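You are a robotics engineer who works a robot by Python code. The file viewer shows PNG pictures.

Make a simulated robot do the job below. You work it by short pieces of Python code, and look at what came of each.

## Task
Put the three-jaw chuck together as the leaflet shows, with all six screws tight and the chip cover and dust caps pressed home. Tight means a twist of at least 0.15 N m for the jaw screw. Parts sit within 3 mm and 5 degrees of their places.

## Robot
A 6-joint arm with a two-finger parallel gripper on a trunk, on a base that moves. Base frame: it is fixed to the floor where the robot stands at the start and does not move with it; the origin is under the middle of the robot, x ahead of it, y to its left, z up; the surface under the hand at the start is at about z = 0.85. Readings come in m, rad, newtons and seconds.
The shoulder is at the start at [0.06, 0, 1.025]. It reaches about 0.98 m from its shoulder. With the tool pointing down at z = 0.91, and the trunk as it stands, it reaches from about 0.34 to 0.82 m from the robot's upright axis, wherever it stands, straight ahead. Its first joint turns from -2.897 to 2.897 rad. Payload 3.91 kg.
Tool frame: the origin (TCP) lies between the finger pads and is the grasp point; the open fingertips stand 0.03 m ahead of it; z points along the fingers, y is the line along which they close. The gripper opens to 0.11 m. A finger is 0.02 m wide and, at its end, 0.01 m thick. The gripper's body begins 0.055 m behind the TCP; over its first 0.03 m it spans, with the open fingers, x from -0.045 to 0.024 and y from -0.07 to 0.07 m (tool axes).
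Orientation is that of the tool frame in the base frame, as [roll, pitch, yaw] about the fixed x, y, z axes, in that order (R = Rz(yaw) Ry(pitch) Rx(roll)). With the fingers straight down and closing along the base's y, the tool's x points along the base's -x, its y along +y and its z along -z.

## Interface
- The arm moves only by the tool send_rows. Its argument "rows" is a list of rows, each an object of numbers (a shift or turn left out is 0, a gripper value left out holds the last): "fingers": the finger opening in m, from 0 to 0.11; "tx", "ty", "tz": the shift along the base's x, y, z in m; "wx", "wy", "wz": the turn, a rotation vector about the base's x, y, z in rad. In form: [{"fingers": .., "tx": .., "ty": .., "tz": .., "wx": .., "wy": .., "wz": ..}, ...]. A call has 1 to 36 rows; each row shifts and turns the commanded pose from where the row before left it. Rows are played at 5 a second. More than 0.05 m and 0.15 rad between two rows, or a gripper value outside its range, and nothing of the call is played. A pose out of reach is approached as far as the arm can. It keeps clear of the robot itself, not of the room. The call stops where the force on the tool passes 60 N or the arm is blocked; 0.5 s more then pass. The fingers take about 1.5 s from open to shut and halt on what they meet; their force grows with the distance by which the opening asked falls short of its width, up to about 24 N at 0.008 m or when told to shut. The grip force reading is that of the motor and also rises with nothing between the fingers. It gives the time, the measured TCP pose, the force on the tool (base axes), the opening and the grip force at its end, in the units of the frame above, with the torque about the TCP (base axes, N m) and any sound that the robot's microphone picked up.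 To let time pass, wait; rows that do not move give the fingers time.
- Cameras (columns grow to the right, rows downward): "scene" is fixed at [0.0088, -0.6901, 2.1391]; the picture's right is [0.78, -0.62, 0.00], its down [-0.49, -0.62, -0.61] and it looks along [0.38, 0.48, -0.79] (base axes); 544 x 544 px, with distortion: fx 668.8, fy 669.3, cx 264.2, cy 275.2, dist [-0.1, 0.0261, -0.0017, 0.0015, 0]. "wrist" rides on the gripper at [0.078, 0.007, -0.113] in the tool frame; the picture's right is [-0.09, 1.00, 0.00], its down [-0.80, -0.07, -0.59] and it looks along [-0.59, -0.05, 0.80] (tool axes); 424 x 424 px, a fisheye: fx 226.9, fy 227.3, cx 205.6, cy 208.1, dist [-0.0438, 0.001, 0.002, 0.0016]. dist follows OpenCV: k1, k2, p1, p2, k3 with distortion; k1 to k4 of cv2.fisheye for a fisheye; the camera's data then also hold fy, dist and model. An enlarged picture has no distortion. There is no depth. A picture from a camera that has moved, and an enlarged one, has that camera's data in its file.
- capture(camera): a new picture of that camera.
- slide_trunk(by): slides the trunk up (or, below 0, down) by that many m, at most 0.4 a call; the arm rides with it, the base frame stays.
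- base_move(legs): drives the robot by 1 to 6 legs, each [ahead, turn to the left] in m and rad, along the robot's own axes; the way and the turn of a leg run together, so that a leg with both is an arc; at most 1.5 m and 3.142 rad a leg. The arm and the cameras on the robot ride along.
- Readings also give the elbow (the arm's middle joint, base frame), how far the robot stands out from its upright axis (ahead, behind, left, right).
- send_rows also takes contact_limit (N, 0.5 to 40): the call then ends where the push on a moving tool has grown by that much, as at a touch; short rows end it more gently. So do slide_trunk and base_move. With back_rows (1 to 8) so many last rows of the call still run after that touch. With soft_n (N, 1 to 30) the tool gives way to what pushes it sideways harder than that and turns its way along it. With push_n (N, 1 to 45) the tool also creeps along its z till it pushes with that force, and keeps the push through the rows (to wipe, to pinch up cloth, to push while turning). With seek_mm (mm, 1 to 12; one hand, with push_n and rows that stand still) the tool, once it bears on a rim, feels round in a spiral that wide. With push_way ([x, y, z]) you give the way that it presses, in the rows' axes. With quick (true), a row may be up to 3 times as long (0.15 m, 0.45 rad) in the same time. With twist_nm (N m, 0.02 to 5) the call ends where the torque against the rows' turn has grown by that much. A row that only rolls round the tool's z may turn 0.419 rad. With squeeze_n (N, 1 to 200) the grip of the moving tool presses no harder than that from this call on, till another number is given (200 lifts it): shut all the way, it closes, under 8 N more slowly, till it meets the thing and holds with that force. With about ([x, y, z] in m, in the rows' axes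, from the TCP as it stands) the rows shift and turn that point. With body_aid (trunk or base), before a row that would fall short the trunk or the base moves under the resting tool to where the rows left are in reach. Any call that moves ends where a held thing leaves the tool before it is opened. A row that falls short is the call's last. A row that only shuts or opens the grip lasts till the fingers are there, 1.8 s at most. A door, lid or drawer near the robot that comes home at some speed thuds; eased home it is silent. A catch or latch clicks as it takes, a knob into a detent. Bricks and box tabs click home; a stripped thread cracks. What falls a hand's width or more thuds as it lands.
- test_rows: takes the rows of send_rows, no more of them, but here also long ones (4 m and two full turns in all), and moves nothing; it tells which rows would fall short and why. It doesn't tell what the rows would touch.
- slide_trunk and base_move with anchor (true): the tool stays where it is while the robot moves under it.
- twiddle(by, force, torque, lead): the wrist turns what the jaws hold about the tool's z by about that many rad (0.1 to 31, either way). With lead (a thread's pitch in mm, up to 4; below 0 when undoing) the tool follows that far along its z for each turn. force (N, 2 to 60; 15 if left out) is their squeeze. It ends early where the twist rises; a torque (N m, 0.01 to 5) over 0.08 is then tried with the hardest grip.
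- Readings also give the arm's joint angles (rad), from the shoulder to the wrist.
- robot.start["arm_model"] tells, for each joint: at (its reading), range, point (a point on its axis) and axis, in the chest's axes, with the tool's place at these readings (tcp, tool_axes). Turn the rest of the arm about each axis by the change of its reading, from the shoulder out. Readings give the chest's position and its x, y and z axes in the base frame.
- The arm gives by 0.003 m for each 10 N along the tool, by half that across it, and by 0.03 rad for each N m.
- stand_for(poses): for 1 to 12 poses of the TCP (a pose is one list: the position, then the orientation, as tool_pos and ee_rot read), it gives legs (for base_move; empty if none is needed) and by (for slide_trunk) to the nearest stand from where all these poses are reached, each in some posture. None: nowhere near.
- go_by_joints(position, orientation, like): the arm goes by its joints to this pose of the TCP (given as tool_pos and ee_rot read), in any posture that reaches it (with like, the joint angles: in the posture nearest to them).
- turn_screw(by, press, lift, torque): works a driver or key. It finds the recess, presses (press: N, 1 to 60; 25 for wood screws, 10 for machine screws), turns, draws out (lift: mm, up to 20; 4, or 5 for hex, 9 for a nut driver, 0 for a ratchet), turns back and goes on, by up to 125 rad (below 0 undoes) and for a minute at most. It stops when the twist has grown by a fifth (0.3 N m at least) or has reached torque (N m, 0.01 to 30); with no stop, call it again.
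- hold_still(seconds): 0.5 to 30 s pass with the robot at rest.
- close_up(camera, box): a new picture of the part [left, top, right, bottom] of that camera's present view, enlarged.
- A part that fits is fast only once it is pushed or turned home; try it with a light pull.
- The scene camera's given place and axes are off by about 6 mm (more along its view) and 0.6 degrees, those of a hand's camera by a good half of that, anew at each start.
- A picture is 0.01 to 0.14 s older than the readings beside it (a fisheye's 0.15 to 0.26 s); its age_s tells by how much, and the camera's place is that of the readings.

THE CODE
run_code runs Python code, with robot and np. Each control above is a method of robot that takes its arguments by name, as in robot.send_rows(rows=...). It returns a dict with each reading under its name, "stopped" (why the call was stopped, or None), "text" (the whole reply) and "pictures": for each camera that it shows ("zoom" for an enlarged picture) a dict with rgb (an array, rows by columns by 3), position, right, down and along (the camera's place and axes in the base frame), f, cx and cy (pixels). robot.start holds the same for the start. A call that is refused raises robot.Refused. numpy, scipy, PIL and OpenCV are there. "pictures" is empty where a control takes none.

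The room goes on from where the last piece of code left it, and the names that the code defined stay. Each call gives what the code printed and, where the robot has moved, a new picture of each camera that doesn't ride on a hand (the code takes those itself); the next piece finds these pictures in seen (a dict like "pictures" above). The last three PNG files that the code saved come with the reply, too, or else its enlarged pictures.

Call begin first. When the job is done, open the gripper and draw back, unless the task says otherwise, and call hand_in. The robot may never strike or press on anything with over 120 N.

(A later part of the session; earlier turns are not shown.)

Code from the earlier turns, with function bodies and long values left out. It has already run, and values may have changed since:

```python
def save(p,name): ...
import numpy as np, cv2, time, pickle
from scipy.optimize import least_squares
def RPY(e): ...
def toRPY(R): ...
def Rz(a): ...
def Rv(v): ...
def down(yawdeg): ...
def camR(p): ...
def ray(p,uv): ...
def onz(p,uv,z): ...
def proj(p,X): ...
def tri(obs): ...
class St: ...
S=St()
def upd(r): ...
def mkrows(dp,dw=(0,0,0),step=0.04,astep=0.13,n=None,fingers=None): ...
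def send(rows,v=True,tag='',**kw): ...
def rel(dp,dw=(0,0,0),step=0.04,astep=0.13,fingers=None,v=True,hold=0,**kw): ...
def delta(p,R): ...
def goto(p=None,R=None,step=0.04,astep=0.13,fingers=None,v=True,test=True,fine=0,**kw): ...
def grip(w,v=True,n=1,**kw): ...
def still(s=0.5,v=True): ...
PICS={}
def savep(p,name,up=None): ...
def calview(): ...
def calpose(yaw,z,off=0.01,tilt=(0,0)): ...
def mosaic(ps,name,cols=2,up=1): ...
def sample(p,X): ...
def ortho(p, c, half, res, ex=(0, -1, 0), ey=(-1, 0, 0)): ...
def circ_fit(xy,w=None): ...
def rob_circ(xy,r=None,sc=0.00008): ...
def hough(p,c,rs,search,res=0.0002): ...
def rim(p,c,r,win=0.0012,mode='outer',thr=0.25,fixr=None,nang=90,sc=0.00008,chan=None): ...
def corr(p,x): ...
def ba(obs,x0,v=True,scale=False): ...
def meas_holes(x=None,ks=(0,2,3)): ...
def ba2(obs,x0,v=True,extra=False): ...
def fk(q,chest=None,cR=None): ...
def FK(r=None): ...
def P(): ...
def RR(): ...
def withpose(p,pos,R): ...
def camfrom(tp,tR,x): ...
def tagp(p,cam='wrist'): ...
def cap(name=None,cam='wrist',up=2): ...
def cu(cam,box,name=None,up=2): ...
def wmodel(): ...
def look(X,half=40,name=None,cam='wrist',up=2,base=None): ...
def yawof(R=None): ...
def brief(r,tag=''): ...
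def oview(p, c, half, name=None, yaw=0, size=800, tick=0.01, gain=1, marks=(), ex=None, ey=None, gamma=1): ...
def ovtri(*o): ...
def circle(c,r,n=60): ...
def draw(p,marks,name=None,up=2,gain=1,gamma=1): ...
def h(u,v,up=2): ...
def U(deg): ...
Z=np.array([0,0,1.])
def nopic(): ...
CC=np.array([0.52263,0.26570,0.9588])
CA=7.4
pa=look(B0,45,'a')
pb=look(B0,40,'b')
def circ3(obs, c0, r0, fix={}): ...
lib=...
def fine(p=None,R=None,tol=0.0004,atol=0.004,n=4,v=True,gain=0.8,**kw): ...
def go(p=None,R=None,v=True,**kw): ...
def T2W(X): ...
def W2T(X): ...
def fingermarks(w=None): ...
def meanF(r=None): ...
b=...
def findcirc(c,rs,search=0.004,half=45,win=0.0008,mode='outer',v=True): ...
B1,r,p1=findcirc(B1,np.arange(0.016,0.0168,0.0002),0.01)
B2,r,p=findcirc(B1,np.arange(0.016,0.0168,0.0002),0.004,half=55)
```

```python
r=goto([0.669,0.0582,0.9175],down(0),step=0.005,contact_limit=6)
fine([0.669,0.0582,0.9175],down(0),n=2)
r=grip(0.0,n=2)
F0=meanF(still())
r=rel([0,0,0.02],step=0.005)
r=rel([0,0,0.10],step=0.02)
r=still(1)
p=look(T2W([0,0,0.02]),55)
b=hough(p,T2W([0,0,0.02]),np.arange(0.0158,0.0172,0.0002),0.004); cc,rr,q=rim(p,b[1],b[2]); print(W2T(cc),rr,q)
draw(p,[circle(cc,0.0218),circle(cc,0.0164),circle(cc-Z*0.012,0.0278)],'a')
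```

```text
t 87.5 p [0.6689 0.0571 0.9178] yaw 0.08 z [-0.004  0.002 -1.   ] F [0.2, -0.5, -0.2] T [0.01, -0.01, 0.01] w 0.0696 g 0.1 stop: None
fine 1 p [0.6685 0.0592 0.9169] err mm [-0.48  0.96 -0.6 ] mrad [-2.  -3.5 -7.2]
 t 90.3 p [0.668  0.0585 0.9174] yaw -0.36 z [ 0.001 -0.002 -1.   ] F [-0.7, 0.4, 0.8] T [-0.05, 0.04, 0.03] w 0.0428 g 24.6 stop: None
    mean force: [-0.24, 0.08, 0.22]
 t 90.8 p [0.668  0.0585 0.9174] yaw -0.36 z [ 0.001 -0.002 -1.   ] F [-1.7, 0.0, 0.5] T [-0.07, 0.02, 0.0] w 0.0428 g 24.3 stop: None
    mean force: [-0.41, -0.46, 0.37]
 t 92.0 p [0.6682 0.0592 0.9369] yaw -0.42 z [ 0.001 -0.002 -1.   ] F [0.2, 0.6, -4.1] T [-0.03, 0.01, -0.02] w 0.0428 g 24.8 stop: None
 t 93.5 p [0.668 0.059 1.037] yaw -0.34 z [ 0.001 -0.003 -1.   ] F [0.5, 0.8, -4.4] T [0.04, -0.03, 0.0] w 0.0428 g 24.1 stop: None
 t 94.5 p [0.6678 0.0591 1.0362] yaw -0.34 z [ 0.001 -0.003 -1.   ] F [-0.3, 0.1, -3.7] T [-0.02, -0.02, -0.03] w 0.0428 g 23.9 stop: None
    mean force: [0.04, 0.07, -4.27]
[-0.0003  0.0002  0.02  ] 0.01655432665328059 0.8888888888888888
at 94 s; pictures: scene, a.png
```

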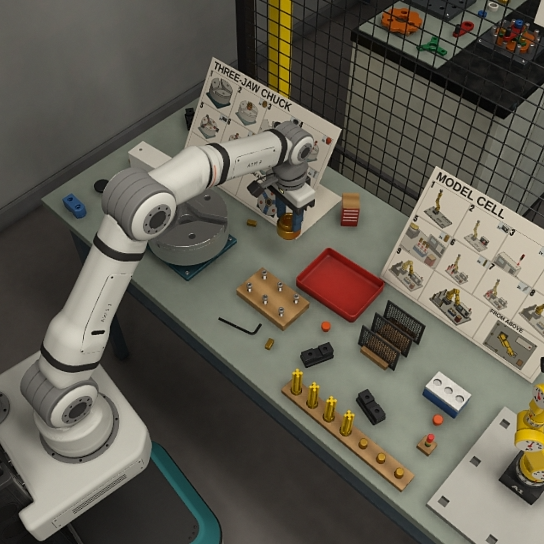

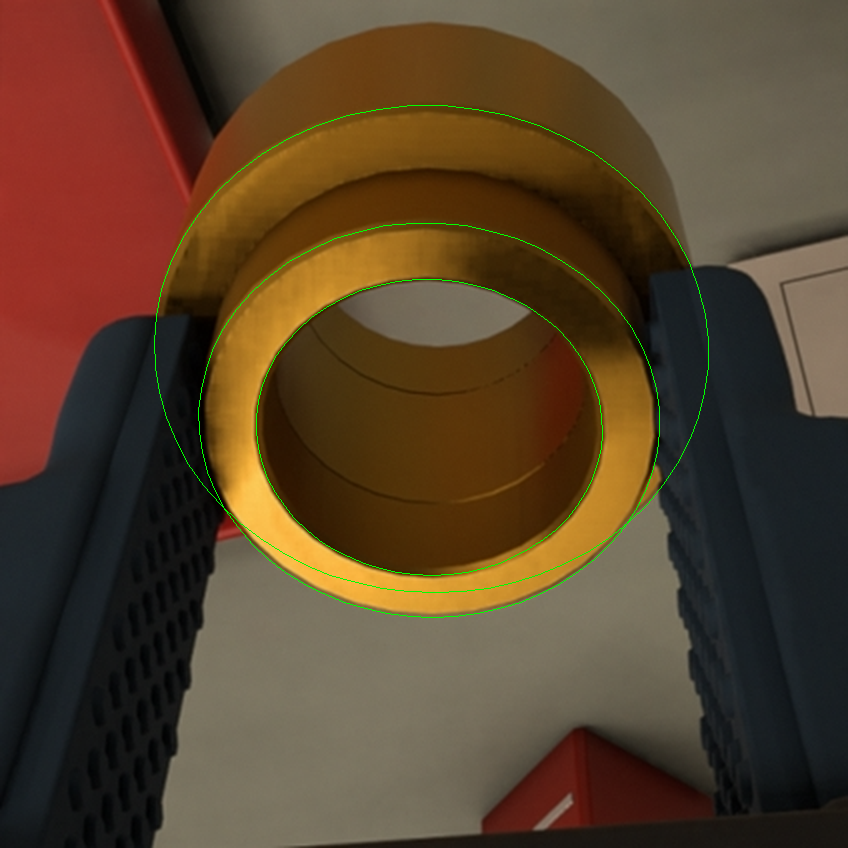

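```python
lib=r'''
def chuckfix(ks=(0,1,2),rad=0.0085,dz=0.0,v=True,half=26,search=0.003,mode='outer',win=0.0006,extra=()):
    # holes at CA+120k, R 72 mm; solves x,y,z,angle from the rays
    obs=[]
    for k in ks:
        c=CC+U(CA+120*k)*0.0722+Z*dz
        p=look(c,half); b=hough(p,c,[rad],search); cc,r,q=rim(p,b[1],b[2],win=win,mode=mode)
        if b[0]>0.6 and q>0.45: obs.append((k,p,proj(p,cc),r,q))
        elif v: print('hole',k,'bad',b[0],q)
    def f(x):
        res=[]
        for k,p,uv,r,q in obs:
            X=x[:3]+U(x[3]+120*k)*0.0722+Z*dz; d=ray(p,uv); e=X-p['position']; res+=list((e-d*(e@d))/0.0001)
        return np.r_[res,(x[2]-CC[2])/0.0006,(x[3]-CA)/0.5]
    s=least_squares(f,np.r_[CC,CA],x_scale=[1e-3,1e-3,1e-3,1])
    if v: print('chuck',s.x[:3],'d mm',((s.x[:3]-CC)*1000).round(2),'ang %.2f'%s.x[3],'res %.2f'%(0.1*np.sqrt(np.mean(s.fun[:-2]**2))),[(o[0],round(o[3]*1000,2),round(float(o[4]),2)) for o in obs])
    return s.x[:3],s.x[3]
'''
open('lib5.py','a').write(lib); exec(lib)
goto([0.66,0.06,1.06],down(0),v=False)
goto(np.r_[CC[:2],1.06],down(7),step=0.03,v=False)
go(np.r_[CC[:2],1.035],down(7))
c,a=chuckfix()
cap('a')
```

```text
fine 3 p [0.5224 0.2656 1.0343] err mm [-0.2  -0.09 -0.7 ] mrad [-1.9  3.4 -5.1]
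chuck [0.5238 0.2663 0.9599] d mm [1.2  0.56 1.08] ang 7.33 res 0.04 [(0, np.float64(8.74), 0.84), (1, np.float64(8.73), 0.78), (2, np.float64(8.66), 1.0)]
at 101 s; pictures: scene, a.png
```

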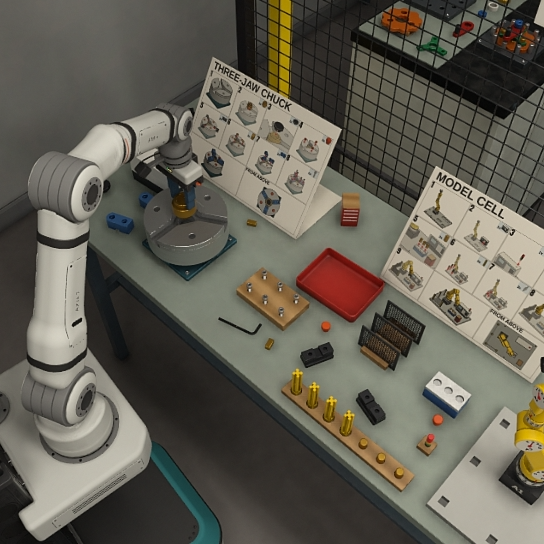

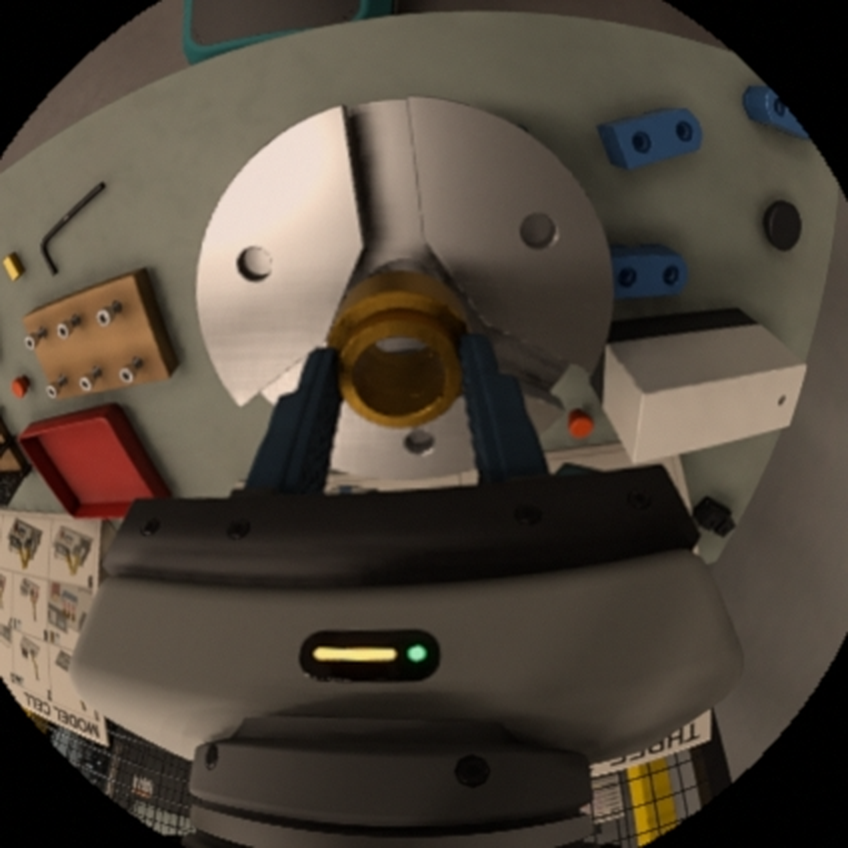

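```python
off=np.array([-0.0003,0.0002,0.06])
d=c-T2W(off); d[2]=0; print(d)
rel(d+[0,0,-0.022],step=0.005,contact_limit=5,hold=2)
c,a=chuckfix(ks=(1,2))
d=c-T2W(off); d[2]=0; print(d)
```

```text
[0.0013 0.0005 0.    ]
 t 102.7 p [0.5229 0.2659 1.0135] yaw 6.82 z [-0.005 -0.003 -1.   ] F [0.1, 0.3, -2.9] T [0.0, 0.0, -0.01] w 0.0428 g 24.4 stop: None
    mean force: [-0.13, -0.59, -4.34]
chuck [0.5229 0.2664 0.9595] d mm [0.28 0.71 0.73] ang 7.45 res 0.02 [(1, np.float64(8.72), 0.76), (2, np.float64(8.65), 1.0)]
[0.     0.0005 0.    ]
at 103 s; pictures: scene, 380_zoom.png, 381_zoom.png
```

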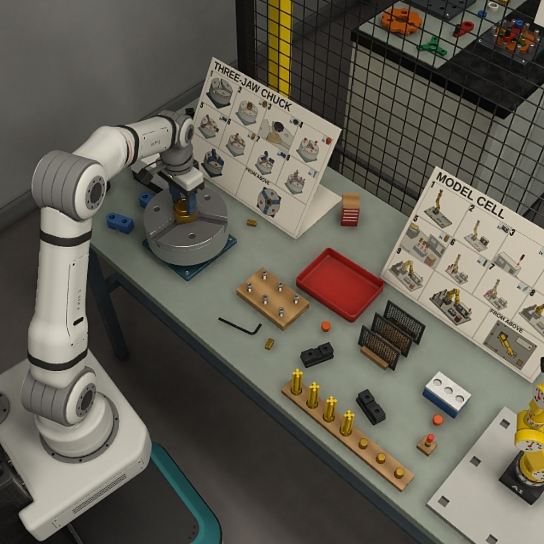

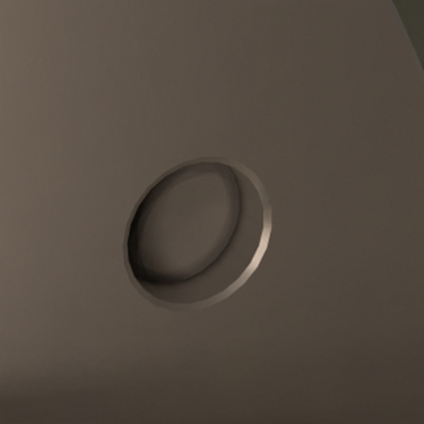

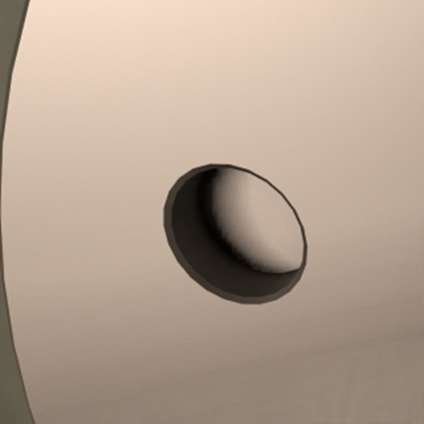

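```python
rel([0,0.0005,-0.003],step=0.003,contact_limit=5,hold=1)
r=rel([0,0,-0.026],step=0.002,contact_limit=8)
r=still(0.5)
look(T2W([0,0,0.03]),70,'a')
```

```text
t 103.5 p [0.5229 0.2659 1.0102] yaw 6.71 z [-0.004 -0.002 -1.   ] F [-0.5, 0.1, -3.7] T [-0.01, 0.01, 0.01] w 0.0428 g 23.5 stop: None
 t 106.5 p [0.5228 0.2667 0.9921] yaw 6.88 z [-0.002 -0.003 -1.   ] F [0.2, 0.5, -2.8] T [0.0, -0.03, 0.0] w 0.0425 g 23.7 stop: stopped in row 12: the force on the tool changed by as much as was asked; the commanded pose now lies on the row's line, as far along as the tool got
    stopped in row 12: the force on the tool changed by as much as was asked; the commanded pose now lies on the row's line, as far along as the tool got
 t 107.0 p [0.5229 0.2667 0.992 ] yaw 6.77 z [-0.002 -0.003 -1.   ] F [0.3, 1.0, -1.9] T [-0.01, -0.07, 0.01] w 0.0425 g 23.5 stop: None
    mean force: [-0.51, 0.28, -2.28]
at 107 s; pictures: scene, a.png
```

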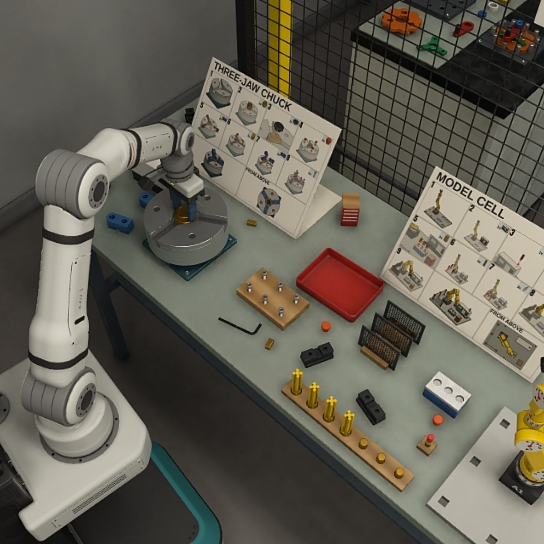

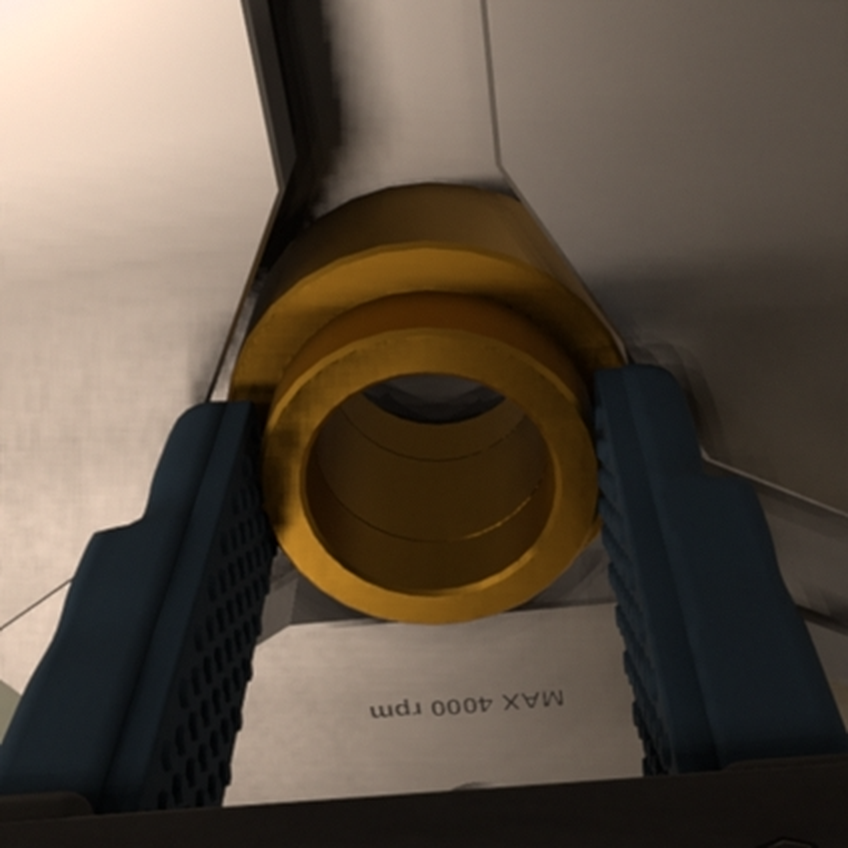

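```python
r=rel([0,0,-0.005],step=0.001,contact_limit=15)
r=still(0.5)
rel([0,0,0.0005],hold=1)
grip(0.06)
rel([0,0,0.05],step=0.02,v=False); still(v=False)
c,a=chuckfix()
cb,rr,p1=findcirc(CC+Z*0.012,np.arange(0.016,0.0170,0.0002),0.004)
print((cb-c)*1000)
goto(CC+[0.07,0,0.085],down(7),v=False); still(v=False)
c2,a=chuckfix()
cb2,rr,p2=findcirc(CC+Z*0.012,np.arange(0.016,0.0170,0.0002),0.004)
p1s=withpose(p1,p1['position']-(c-CC),camR(p1)); p2s=withpose(p2,p2['position']-(c2-CC),camR(p2))
X,e=tri([(p1s,proj(p1,cb)),(p2s,proj(p2,cb2))]); print('bush top rel. chuck',(X-CC)*1000,e)
savep(p2,'a.png',2)
```

```text
t 108.2 p [0.5248 0.2661 0.991 ] yaw 6.77 z [-0.002 -0.003 -1.   ] F [-1.0, 1.0, 6.3] T [-0.18, -0.02, -0.05] w 0.0425 g 23.6 stop: None
 t 108.7 p [0.5249 0.2661 0.9909] yaw 6.77 z [-0.002 -0.003 -1.   ] F [-4.5, 0.6, 7.7] T [-0.05, 0.02, -0.03] w 0.0425 g 23.6 stop: None
    mean force: [-2.51, 1.44, 6.54]
 t 109.1 p [0.5249 0.2661 0.9909] yaw 6.77 z [-0.002 -0.003 -1.   ] F [-2.8, 1.9, 6.3] T [-0.06, -0.03, 0.07] w 0.0425 g 24.2 stop: None
 t 110.8 p [0.5242 0.2666 0.991 ] yaw 6.71 z [-0.005 -0.003 -1.   ] F [-0.1, -0.6, 0.2] T [-0.03, 0.02, -0.01] w 0.0606 g 0.1 stop: None
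    mean force: [-0.39, -0.23, -1.02]
chuck [0.5235 0.2659 0.9596] d mm [0.83 0.21 0.84] ang 7.34 res 0.05 [(0, np.float64(8.72), 0.86), (1, np.float64(8.7), 0.87), (2, np.float64(8.64), 1.0)]
circ [0.5241 0.2663 0.9708] r 16.63 score 0.97 q 0.74
[ 0.6151  0.3922 11.1575]
chuck [0.5229 0.2671 0.9587] d mm [ 0.32  1.39 -0.14] ang 7.15 res 0.14 [(0, np.float64(8.2), 0.66), (1, np.float64(8.39), 0.61), (2, np.float64(8.56), 1.0)]
circ [0.5236 0.2675 0.9708] r 16.54 score 0.99 q 0.89
bush top rel. chuck [ 0.6826  0.393  11.0112] [np.float64(2.45329571593593e-06), np.float64(2.4532957158984607e-06)]
at 114 s; pictures: scene, a.png
```

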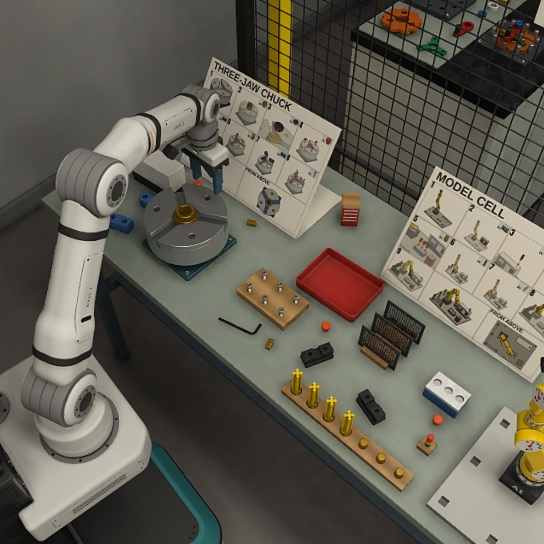

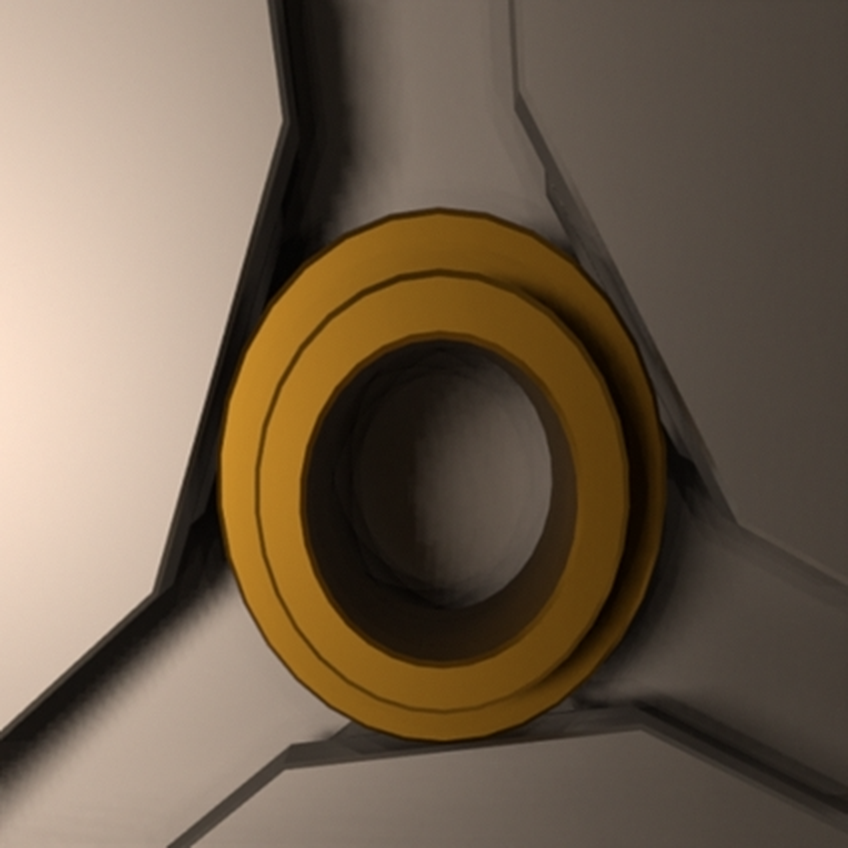

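```python
V0=np.array([0.448,0.555,0.87])
goto([0.55,0.30,1.08],down(7),v=False)
goto([0.50,0.56,1.06],down(7),v=False); still(v=False)
pa=look(V0,35,'a')
cap('c')
goto([0.36,0.55,1.02],down(7),v=False); goto([0.35,0.545,0.97],down(7),v=False); still(v=False)
pb=look(V0,36,'b')
```

```text
at 120 s; pictures: scene, a.png, c.png, b.png
```

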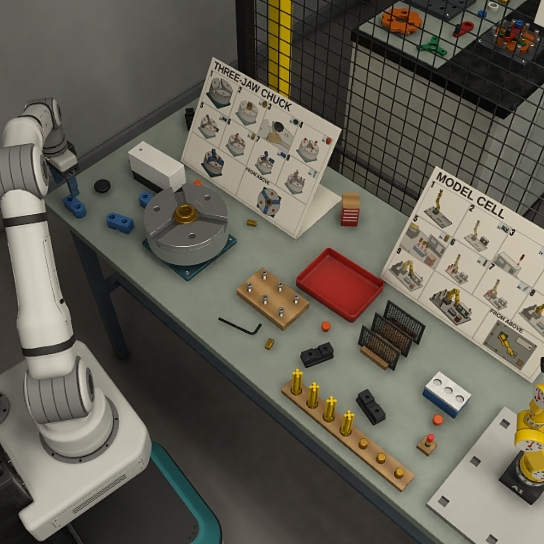

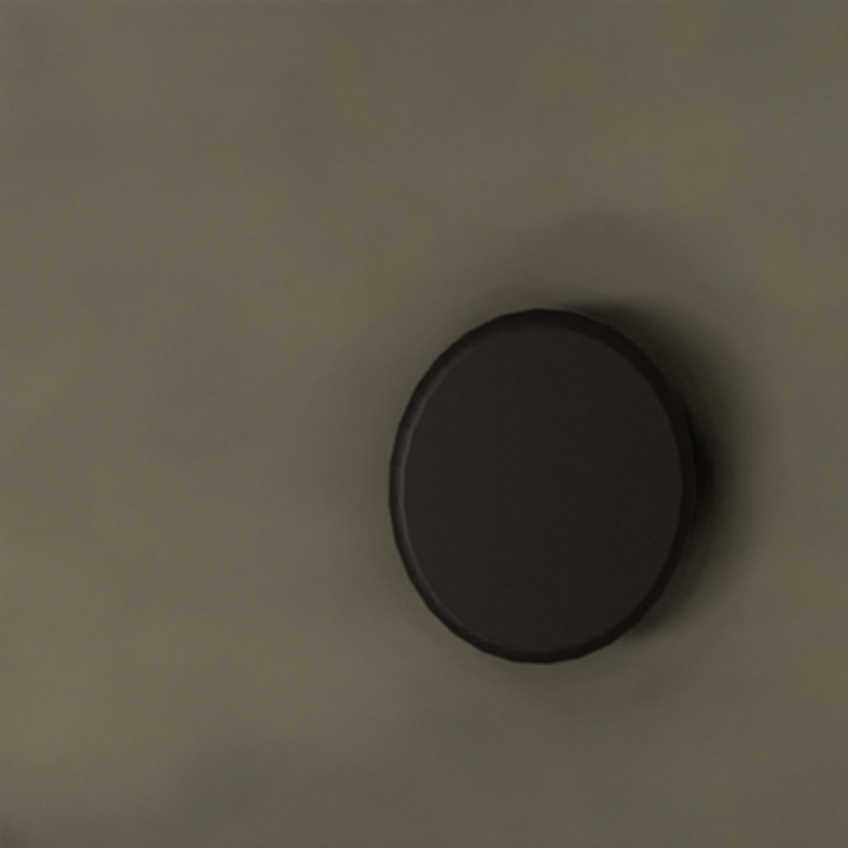

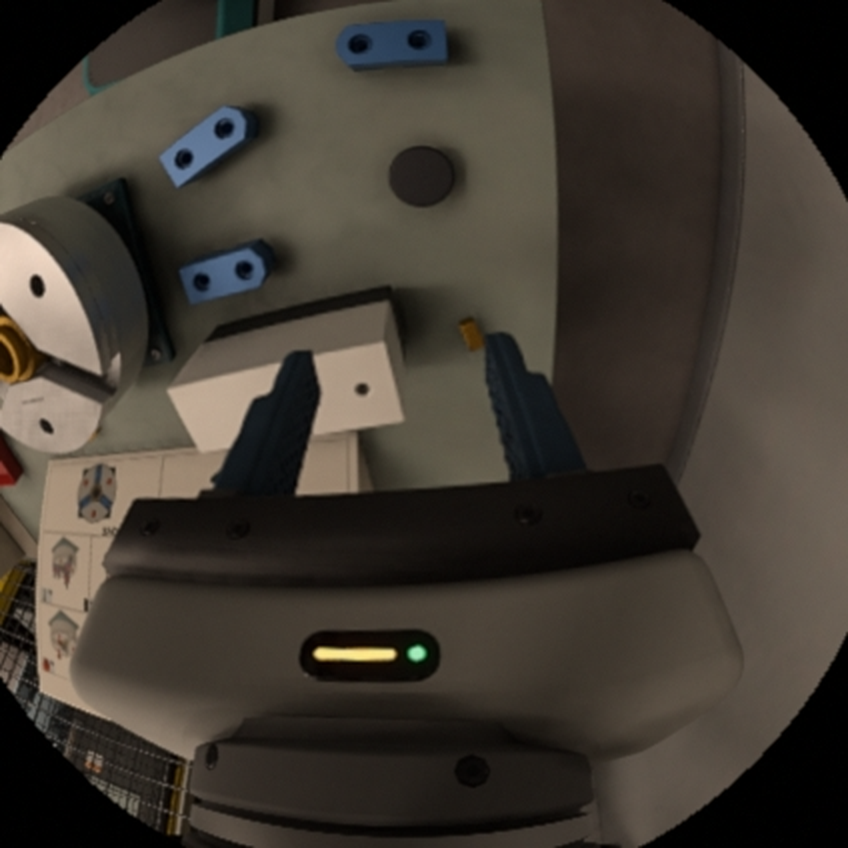

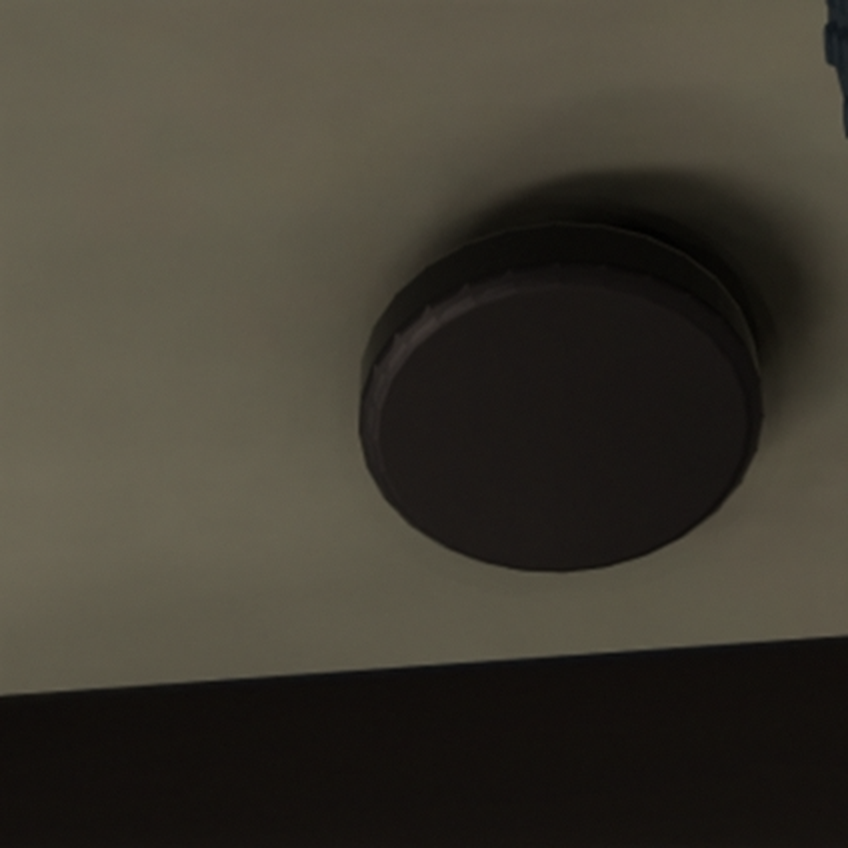

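```python
print('top flat',circ3([(pa,[(404,490),(540,326),(682,490),(540,648)]),(pb,[(380,430),(565,286),(747,420),(560,571)])],V0,0.02))
x,e=circ3([(pa,[(389,490),(540,308),(540,664),(430,360),(430,612)]),(pb,[(359,425),(565,265),(763,415),(430,305),(700,295)])],V0,0.02); print('rim',x,e)
print('flange bottom',circ3([(pb,[(565,221),(470,242),(660,238),(720,285)])],V0,0.02,fix={0:x[0],1:x[1],3:x[3]}))
VC=x
```

```text
top flat (array([0.4498, 0.5703, 0.8695, 0.0198]), np.float64(0.37))
rim [0.45   0.5701 0.8675 0.0217] 0.3
flange bottom (array([0.45  , 0.5701, 0.8603, 0.0217]), np.float64(0.24))
at 120 s; pictures: none, as the robot has not moved
```

```python
goto([0.449,0.570,0.98],down(7),v=False)
go([0.450,0.5702,0.915],down(7))
p=look([0.45,0.5702,0.8695],55)
b=hough(p,[0.45,0.5702,0.8695],np.arange(0.019,0.0205,0.0002),0.004); print(b)
draw(p,[circle([0.45,0.5702,0.8695],0.0198),circle([0.45,0.5702,0.8603],0.0217)],'a',gain=1.5,gamma=0.7)
```

```text
fine 3 p [0.4498 0.5689 0.9143] err mm [-0.22 -1.32 -0.71] mrad [-0.4  0.4  3.9]
(np.float32(0.89260626), array([0.4488, 0.5712, 0.8695]), np.float64(0.020199999999999992))
at 125 s; pictures: scene, a.png
```

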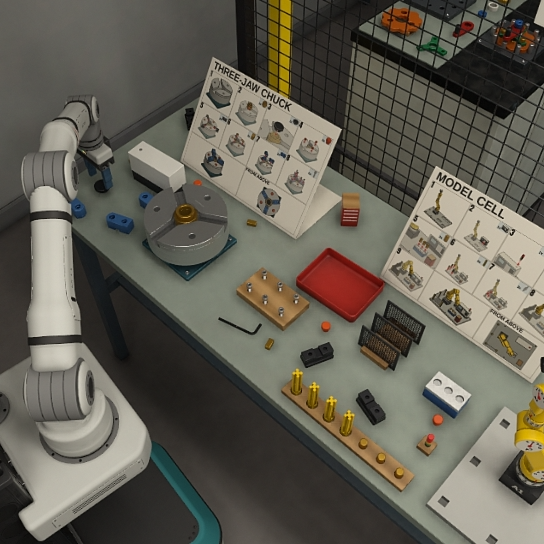

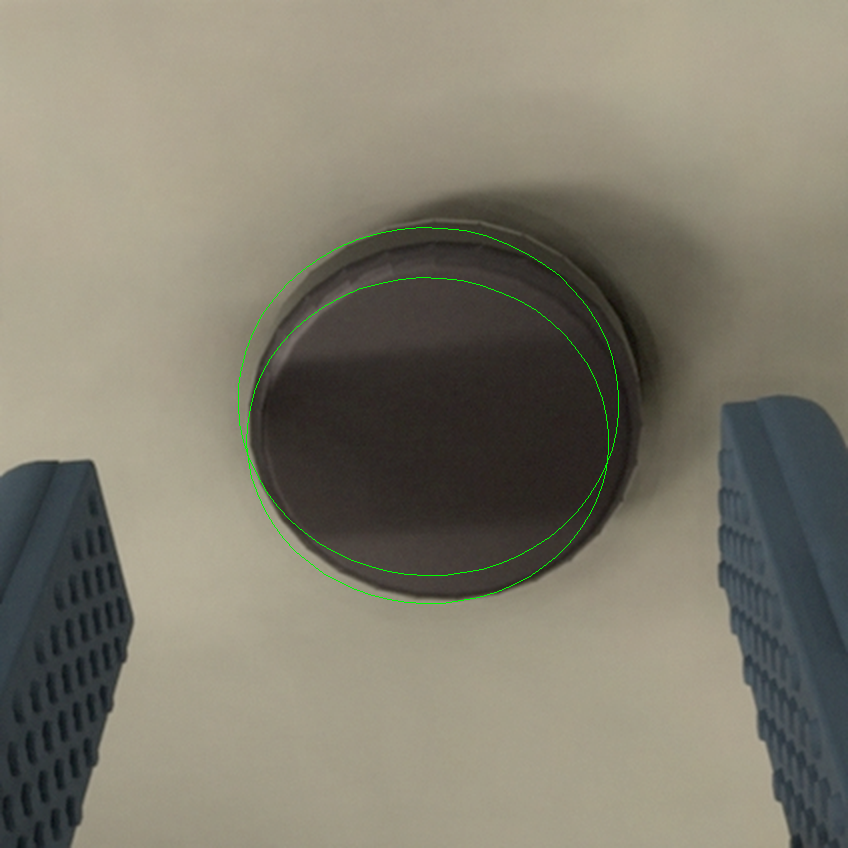

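```python
tgt=np.array([0.4488,0.5712,0.8595+0.03])
r=goto(tgt,down(7),step=0.005,contact_limit=6)
fine(tgt,down(7),n=2)
r=grip(0.0,n=2)
r=rel([0,0,0.02],step=0.005)
r=goto([0.44,0.55,1.03],down(7),step=0.03)
r=still(0.5)
p=look(T2W([0,0,0.02]),55)
b=hough(p,T2W([0,0,0.02]),np.arange(0.019,0.0212,0.0002),0.004); print(b,W2T(b[1]))
draw(p,[circle(b[1],b[2]),circle(b[1]-Z*0.009,0.0217)],'a',gain=1.5,gamma=0.7)
```

```text
t 126.1 p [0.4491 0.5714 0.8894] yaw 7.22 z [-0.001 -0.    -1.   ] F [0.2, 0.6, 0.1] T [-0.01, -0.04, 0.02] w 0.0606 g 0.1 stop: None
fine 0 p [0.4491 0.5714 0.8894] err mm [ 0.28  0.18 -0.09] mrad [-0.4  0.5  3.9]
 t 127.3 p [0.449  0.5713 0.8893] yaw 6.82 z [-0.001 -0.001 -1.   ] F [-0.2, -0.9, 1.3] T [0.04, -0.01, 0.0] w 0.0422 g 24.0 stop: None
    mean force: [-0.32, -0.15, 0.46]
 t 128.4 p [0.4481 0.5725 0.9078] yaw 6.82 z [-0. -0. -1.] F [-0.4, 0.4, -1.2] T [0.02, 0.04, -0.01] w 0.0422 g 24.5 stop: None
 t 129.9 p [0.4398 0.5497 1.0315] yaw 7.28 z [ 0.  0. -1.] F [1.0, 0.4, -0.6] T [0.01, 0.04, -0.01] w 0.0422 g 23.7 stop: None
 t 130.4 p [0.4397 0.5495 1.0317] yaw 7.28 z [ 0.  0. -1.] F [0.0, 0.3, -0.7] T [-0.02, -0.01, -0.01] w 0.0422 g 23.9 stop: None
    mean force: [-0.16, -0.08, -0.93]
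(np.float32(0.8743146), array([0.4381, 0.5497, 1.0117]), np.float64(0.021199999999999986)) [0.0016 0.0004 0.02  ]
at 130 s; pictures: scene, a.png
```

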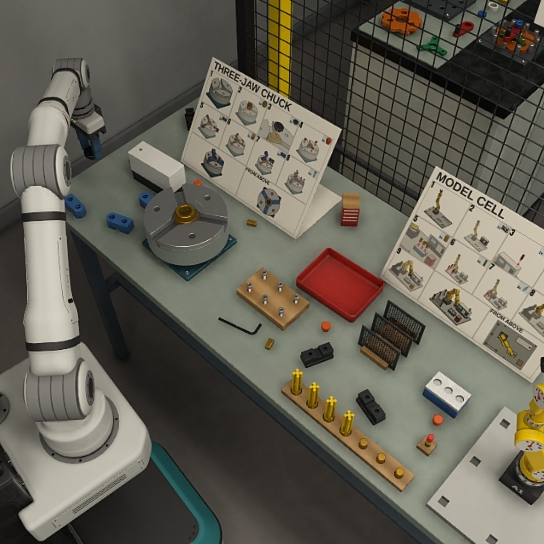

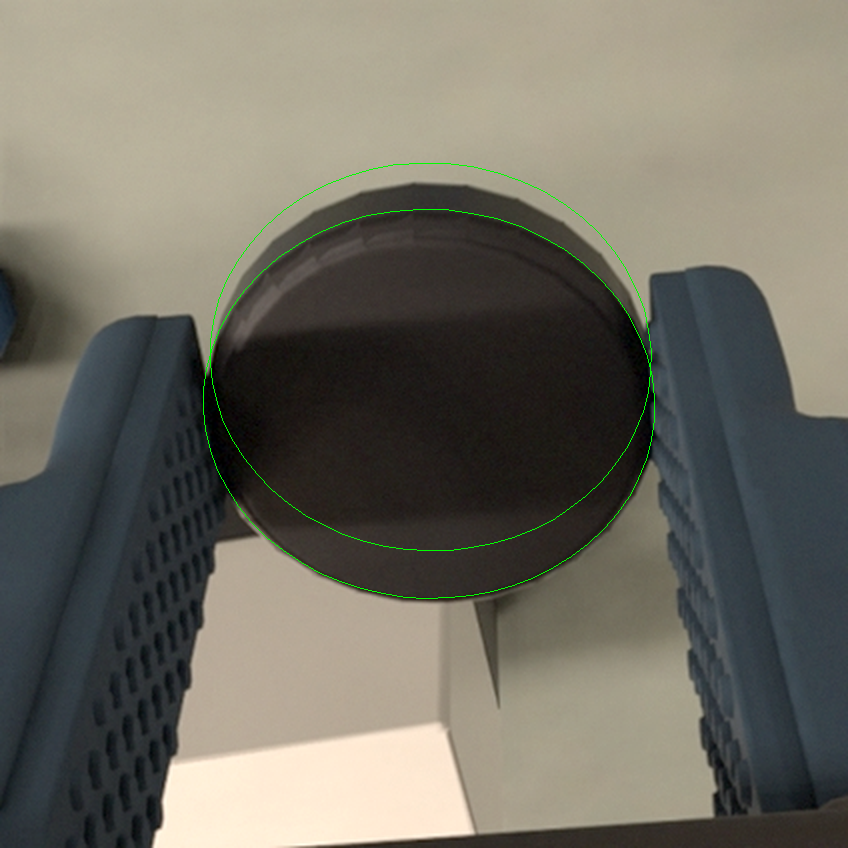

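```python
goto([0.46,0.45,1.06],down(7),v=False)
goto(CC+Z*0.10,down(7),v=False)
BO=np.array([0.00065,0.0004,0.011])
go(CC+BO+Z*(0.0405+0.008),down(7))
off=np.array([0.0004,0.0004,0.0405])
def align(target_fn,off,n=4,tol=0.0004,gain=0.9,dz=None):
    for i in range(n):
        t=target_fn(); d=t-T2W(off); zz=d[2]; d[2]=0
        print('  align d mm',(d*1000).round(2),'gap %.1f'%(-zz*1000))
        if np.linalg.norm(d)<tol or i==n-1: break
        rel(d*gain,v=False,hold=2)
    return d,-zz
d,gap=align(lambda: chuckfix(ks=(1,2),v=False)[0]+BO,off)
look(T2W([0,0,0.035]),60,'a')
```

```text
fine 3 p [0.523  0.2665 1.0193] err mm [-0.31  0.41  1.04] mrad [ 0.2 -0.2  4.9]
  align d mm [1.92 1.87 0.  ] gap 8.7
  align d mm [0.11 0.07 0.  ] gap 9.3
at 138 s; pictures: scene, a.png
```

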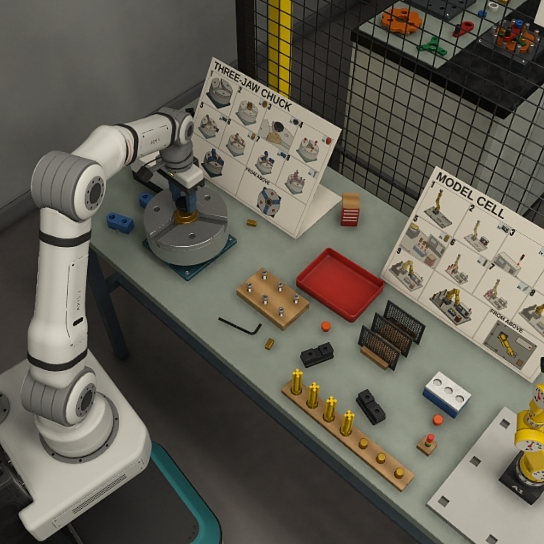

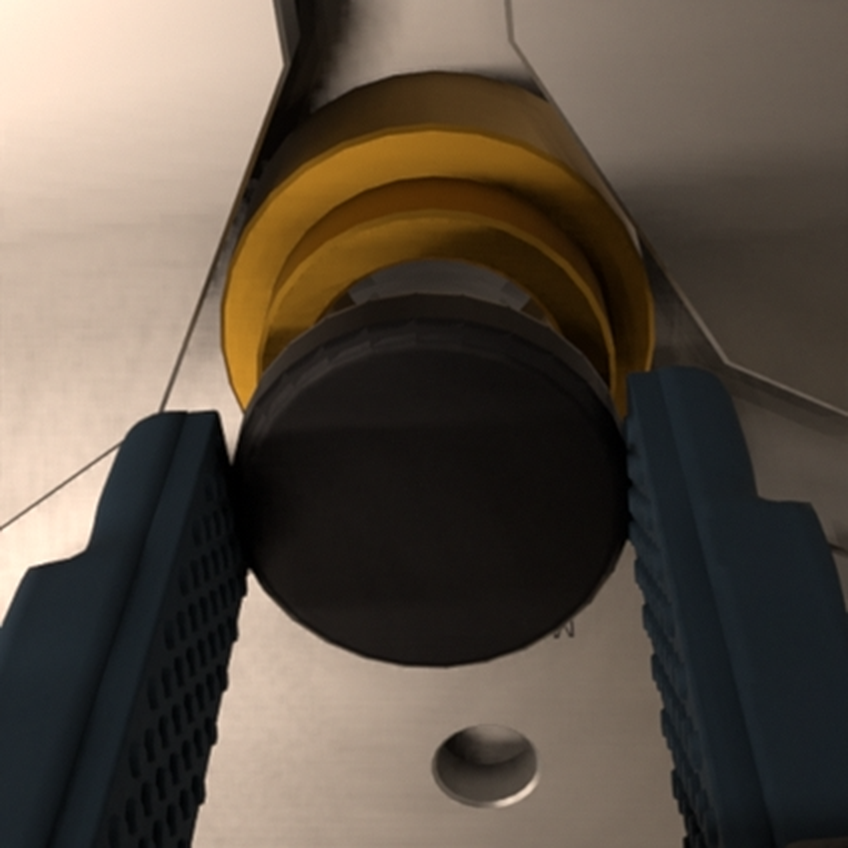

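```python
z0=P()[2]; print(z0, 'plug touches at',z0-gap)
r=rel([0,0,-0.007],step=0.002,contact_limit=5,hold=2)
def creep(d,n,fmax,v=True,axis=None):
    d=np.asarray(d,float); ax=-d/np.linalg.norm(d) if axis is None else axis
    for i in range(n):
        r=send(mkrows(d)+[{},{},{}],v=False)
        F=meanF(r)
        if v: print('   p',P(),'F',F,'w',r['gripper_width'],[l for l in r['text'].split('\n') if 'sound' in l or 'heard' in l or 'click' in l])
        if F@ax>fmax or r['stopped']: break
    return r
r=creep([0,0,-0.0015],14,14)
print(r['text'])
look(T2W([0,0,0.035]),60,'a')
```

```text
1.0189997773833688 plug touches at 1.0097395928119792
 t 139.0 p [0.5249 0.2689 1.0125] yaw 7.39 z [-0.001 -0.    -1.   ] F [0.0, -0.4, -0.9] T [0.0, 0.01, 0.03] w 0.0422 g 24.4 stop: None
    mean force: [0.1, 0.0, -0.87]
   p [0.5248 0.2688 1.0108] F [-0.37  0.14 -0.56] w 0.0422 []
   p [0.5249 0.2684 1.0103] F [-0.28 -0.24  2.37] w 0.0422 []
   p [0.5242 0.2681 1.0099] F [-0.63 -0.33  5.01] w 0.0422 []
   p [0.5224 0.2669 1.0109] F [-1.16  1.42  7.12] w 0.0422 []
   p [0.5223 0.2665 1.01  ] F [-1.12  0.26  8.48] w 0.0422 []
   p [0.5219 0.2668 1.0101] F [-3.82  1.59 10.34] w 0.0422 []
   p [0.5223 0.2673 1.0079] F [-4.97  0.03 10.94] w 0.0422 []
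   p [0.522  0.2669 1.0084] F [-4.35 -0.59 12.69] w 0.0422 []
   p [0.5219 0.2675 1.0074] F [-6.29  0.27 14.63] w 0.0422 []
t: 147.1
tool_pos: [0.5229, 0.2674, 1.0077]
ee_rot: [3.141, -0.001, -3.014]
contact_force: [-5.8, 0.4, 13.5]
mean force: [-6.29, 0.27, 14.63]
wrist_torque: [0.0, 0.09, 0.03]
gripper_width: 0.0422
grasp_force: 23.4
joint angles: [-0.522, 0.428, 0.0, 1.695, 0.002, 1.021, 0.391]
elbow: [0.2349, 0.1002, 1.3715]
joints allow a turn about the tool's z of: [2.618, -3.316]
trunk travel left (down, up): [-0.45, 0.16]
robot x, y, heading: [0.001, 0.0042, 0.002]
stands out: [0.579, 0.26, 0.325, 0.263]
chest position: [-0.0014, 0.0006, 1.0251]
chest axes: [[1.0, 0.0, 0.0015], [0.0, 1.0, 0.0003], [-0.0015, -0.0003, 1.0]]
at 147 s; pictures: scene, a.png
```

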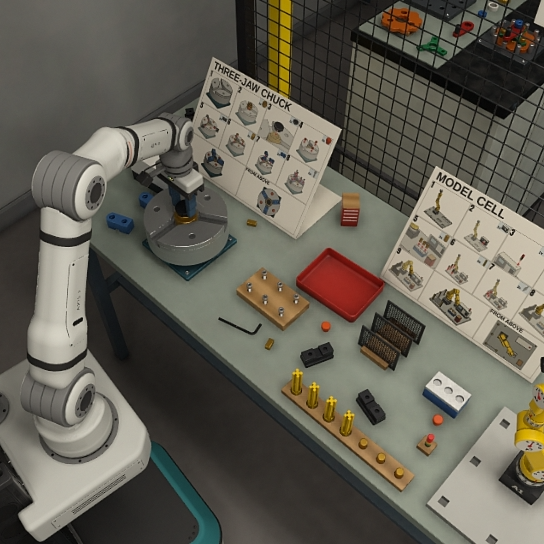

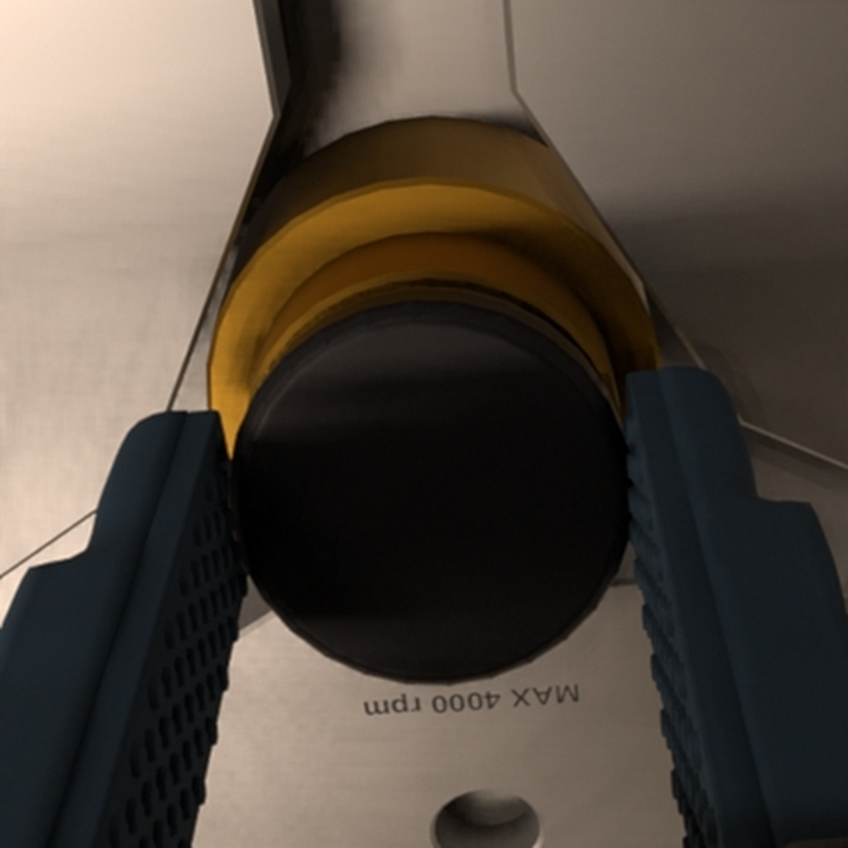

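```python
r=rel([0,0,0.012],step=0.003,hold=2)
r=rel([0,0,0.012],step=0.003,hold=2)
still()
p=look(T2W([0,0,0.03]),60); draw(p,[],'a',gain=2,gamma=0.7)
c,a=chuckfix()
cu('scene',[160,165,230,235],'b')
```

```text
t 148.4 p [0.5259 0.2658 1.0133] yaw 7.39 z [ 0.  0. -1.] F [0.0, 0.2, -1.2] T [0.0, -0.01, 0.03] w 0.0422 g 24.4 stop: None
    mean force: [-0.12, 0.01, -0.54]
 t 149.7 p [0.5254 0.2655 1.0238] yaw 7.28 z [ 0.  0. -1.] F [0.4, 0.3, 0.1] T [-0.01, -0.02, 0.05] w 0.0422 g 23.8 stop: None
    mean force: [-0.31, 0.43, -0.55]
 t 150.2 p [0.5254 0.2655 1.0238] yaw 7.28 z [ 0.  0. -1.] F [0.0, 0.1, 0.0] T [0.01, 0.02, 0.0] w 0.0422 g 24.4 stop: None
    mean force: [0.19, 0.04, -0.74]
chuck [0.5245 0.266  0.9596] d mm [1.92 0.28 0.83] ang 7.27 res 0.07 [(0, np.float64(8.14), 0.59), (1, np.float64(8.72), 0.89), (2, np.float64(8.68), 1.0)]
at 150 s; pictures: scene, a.png, b.png
```

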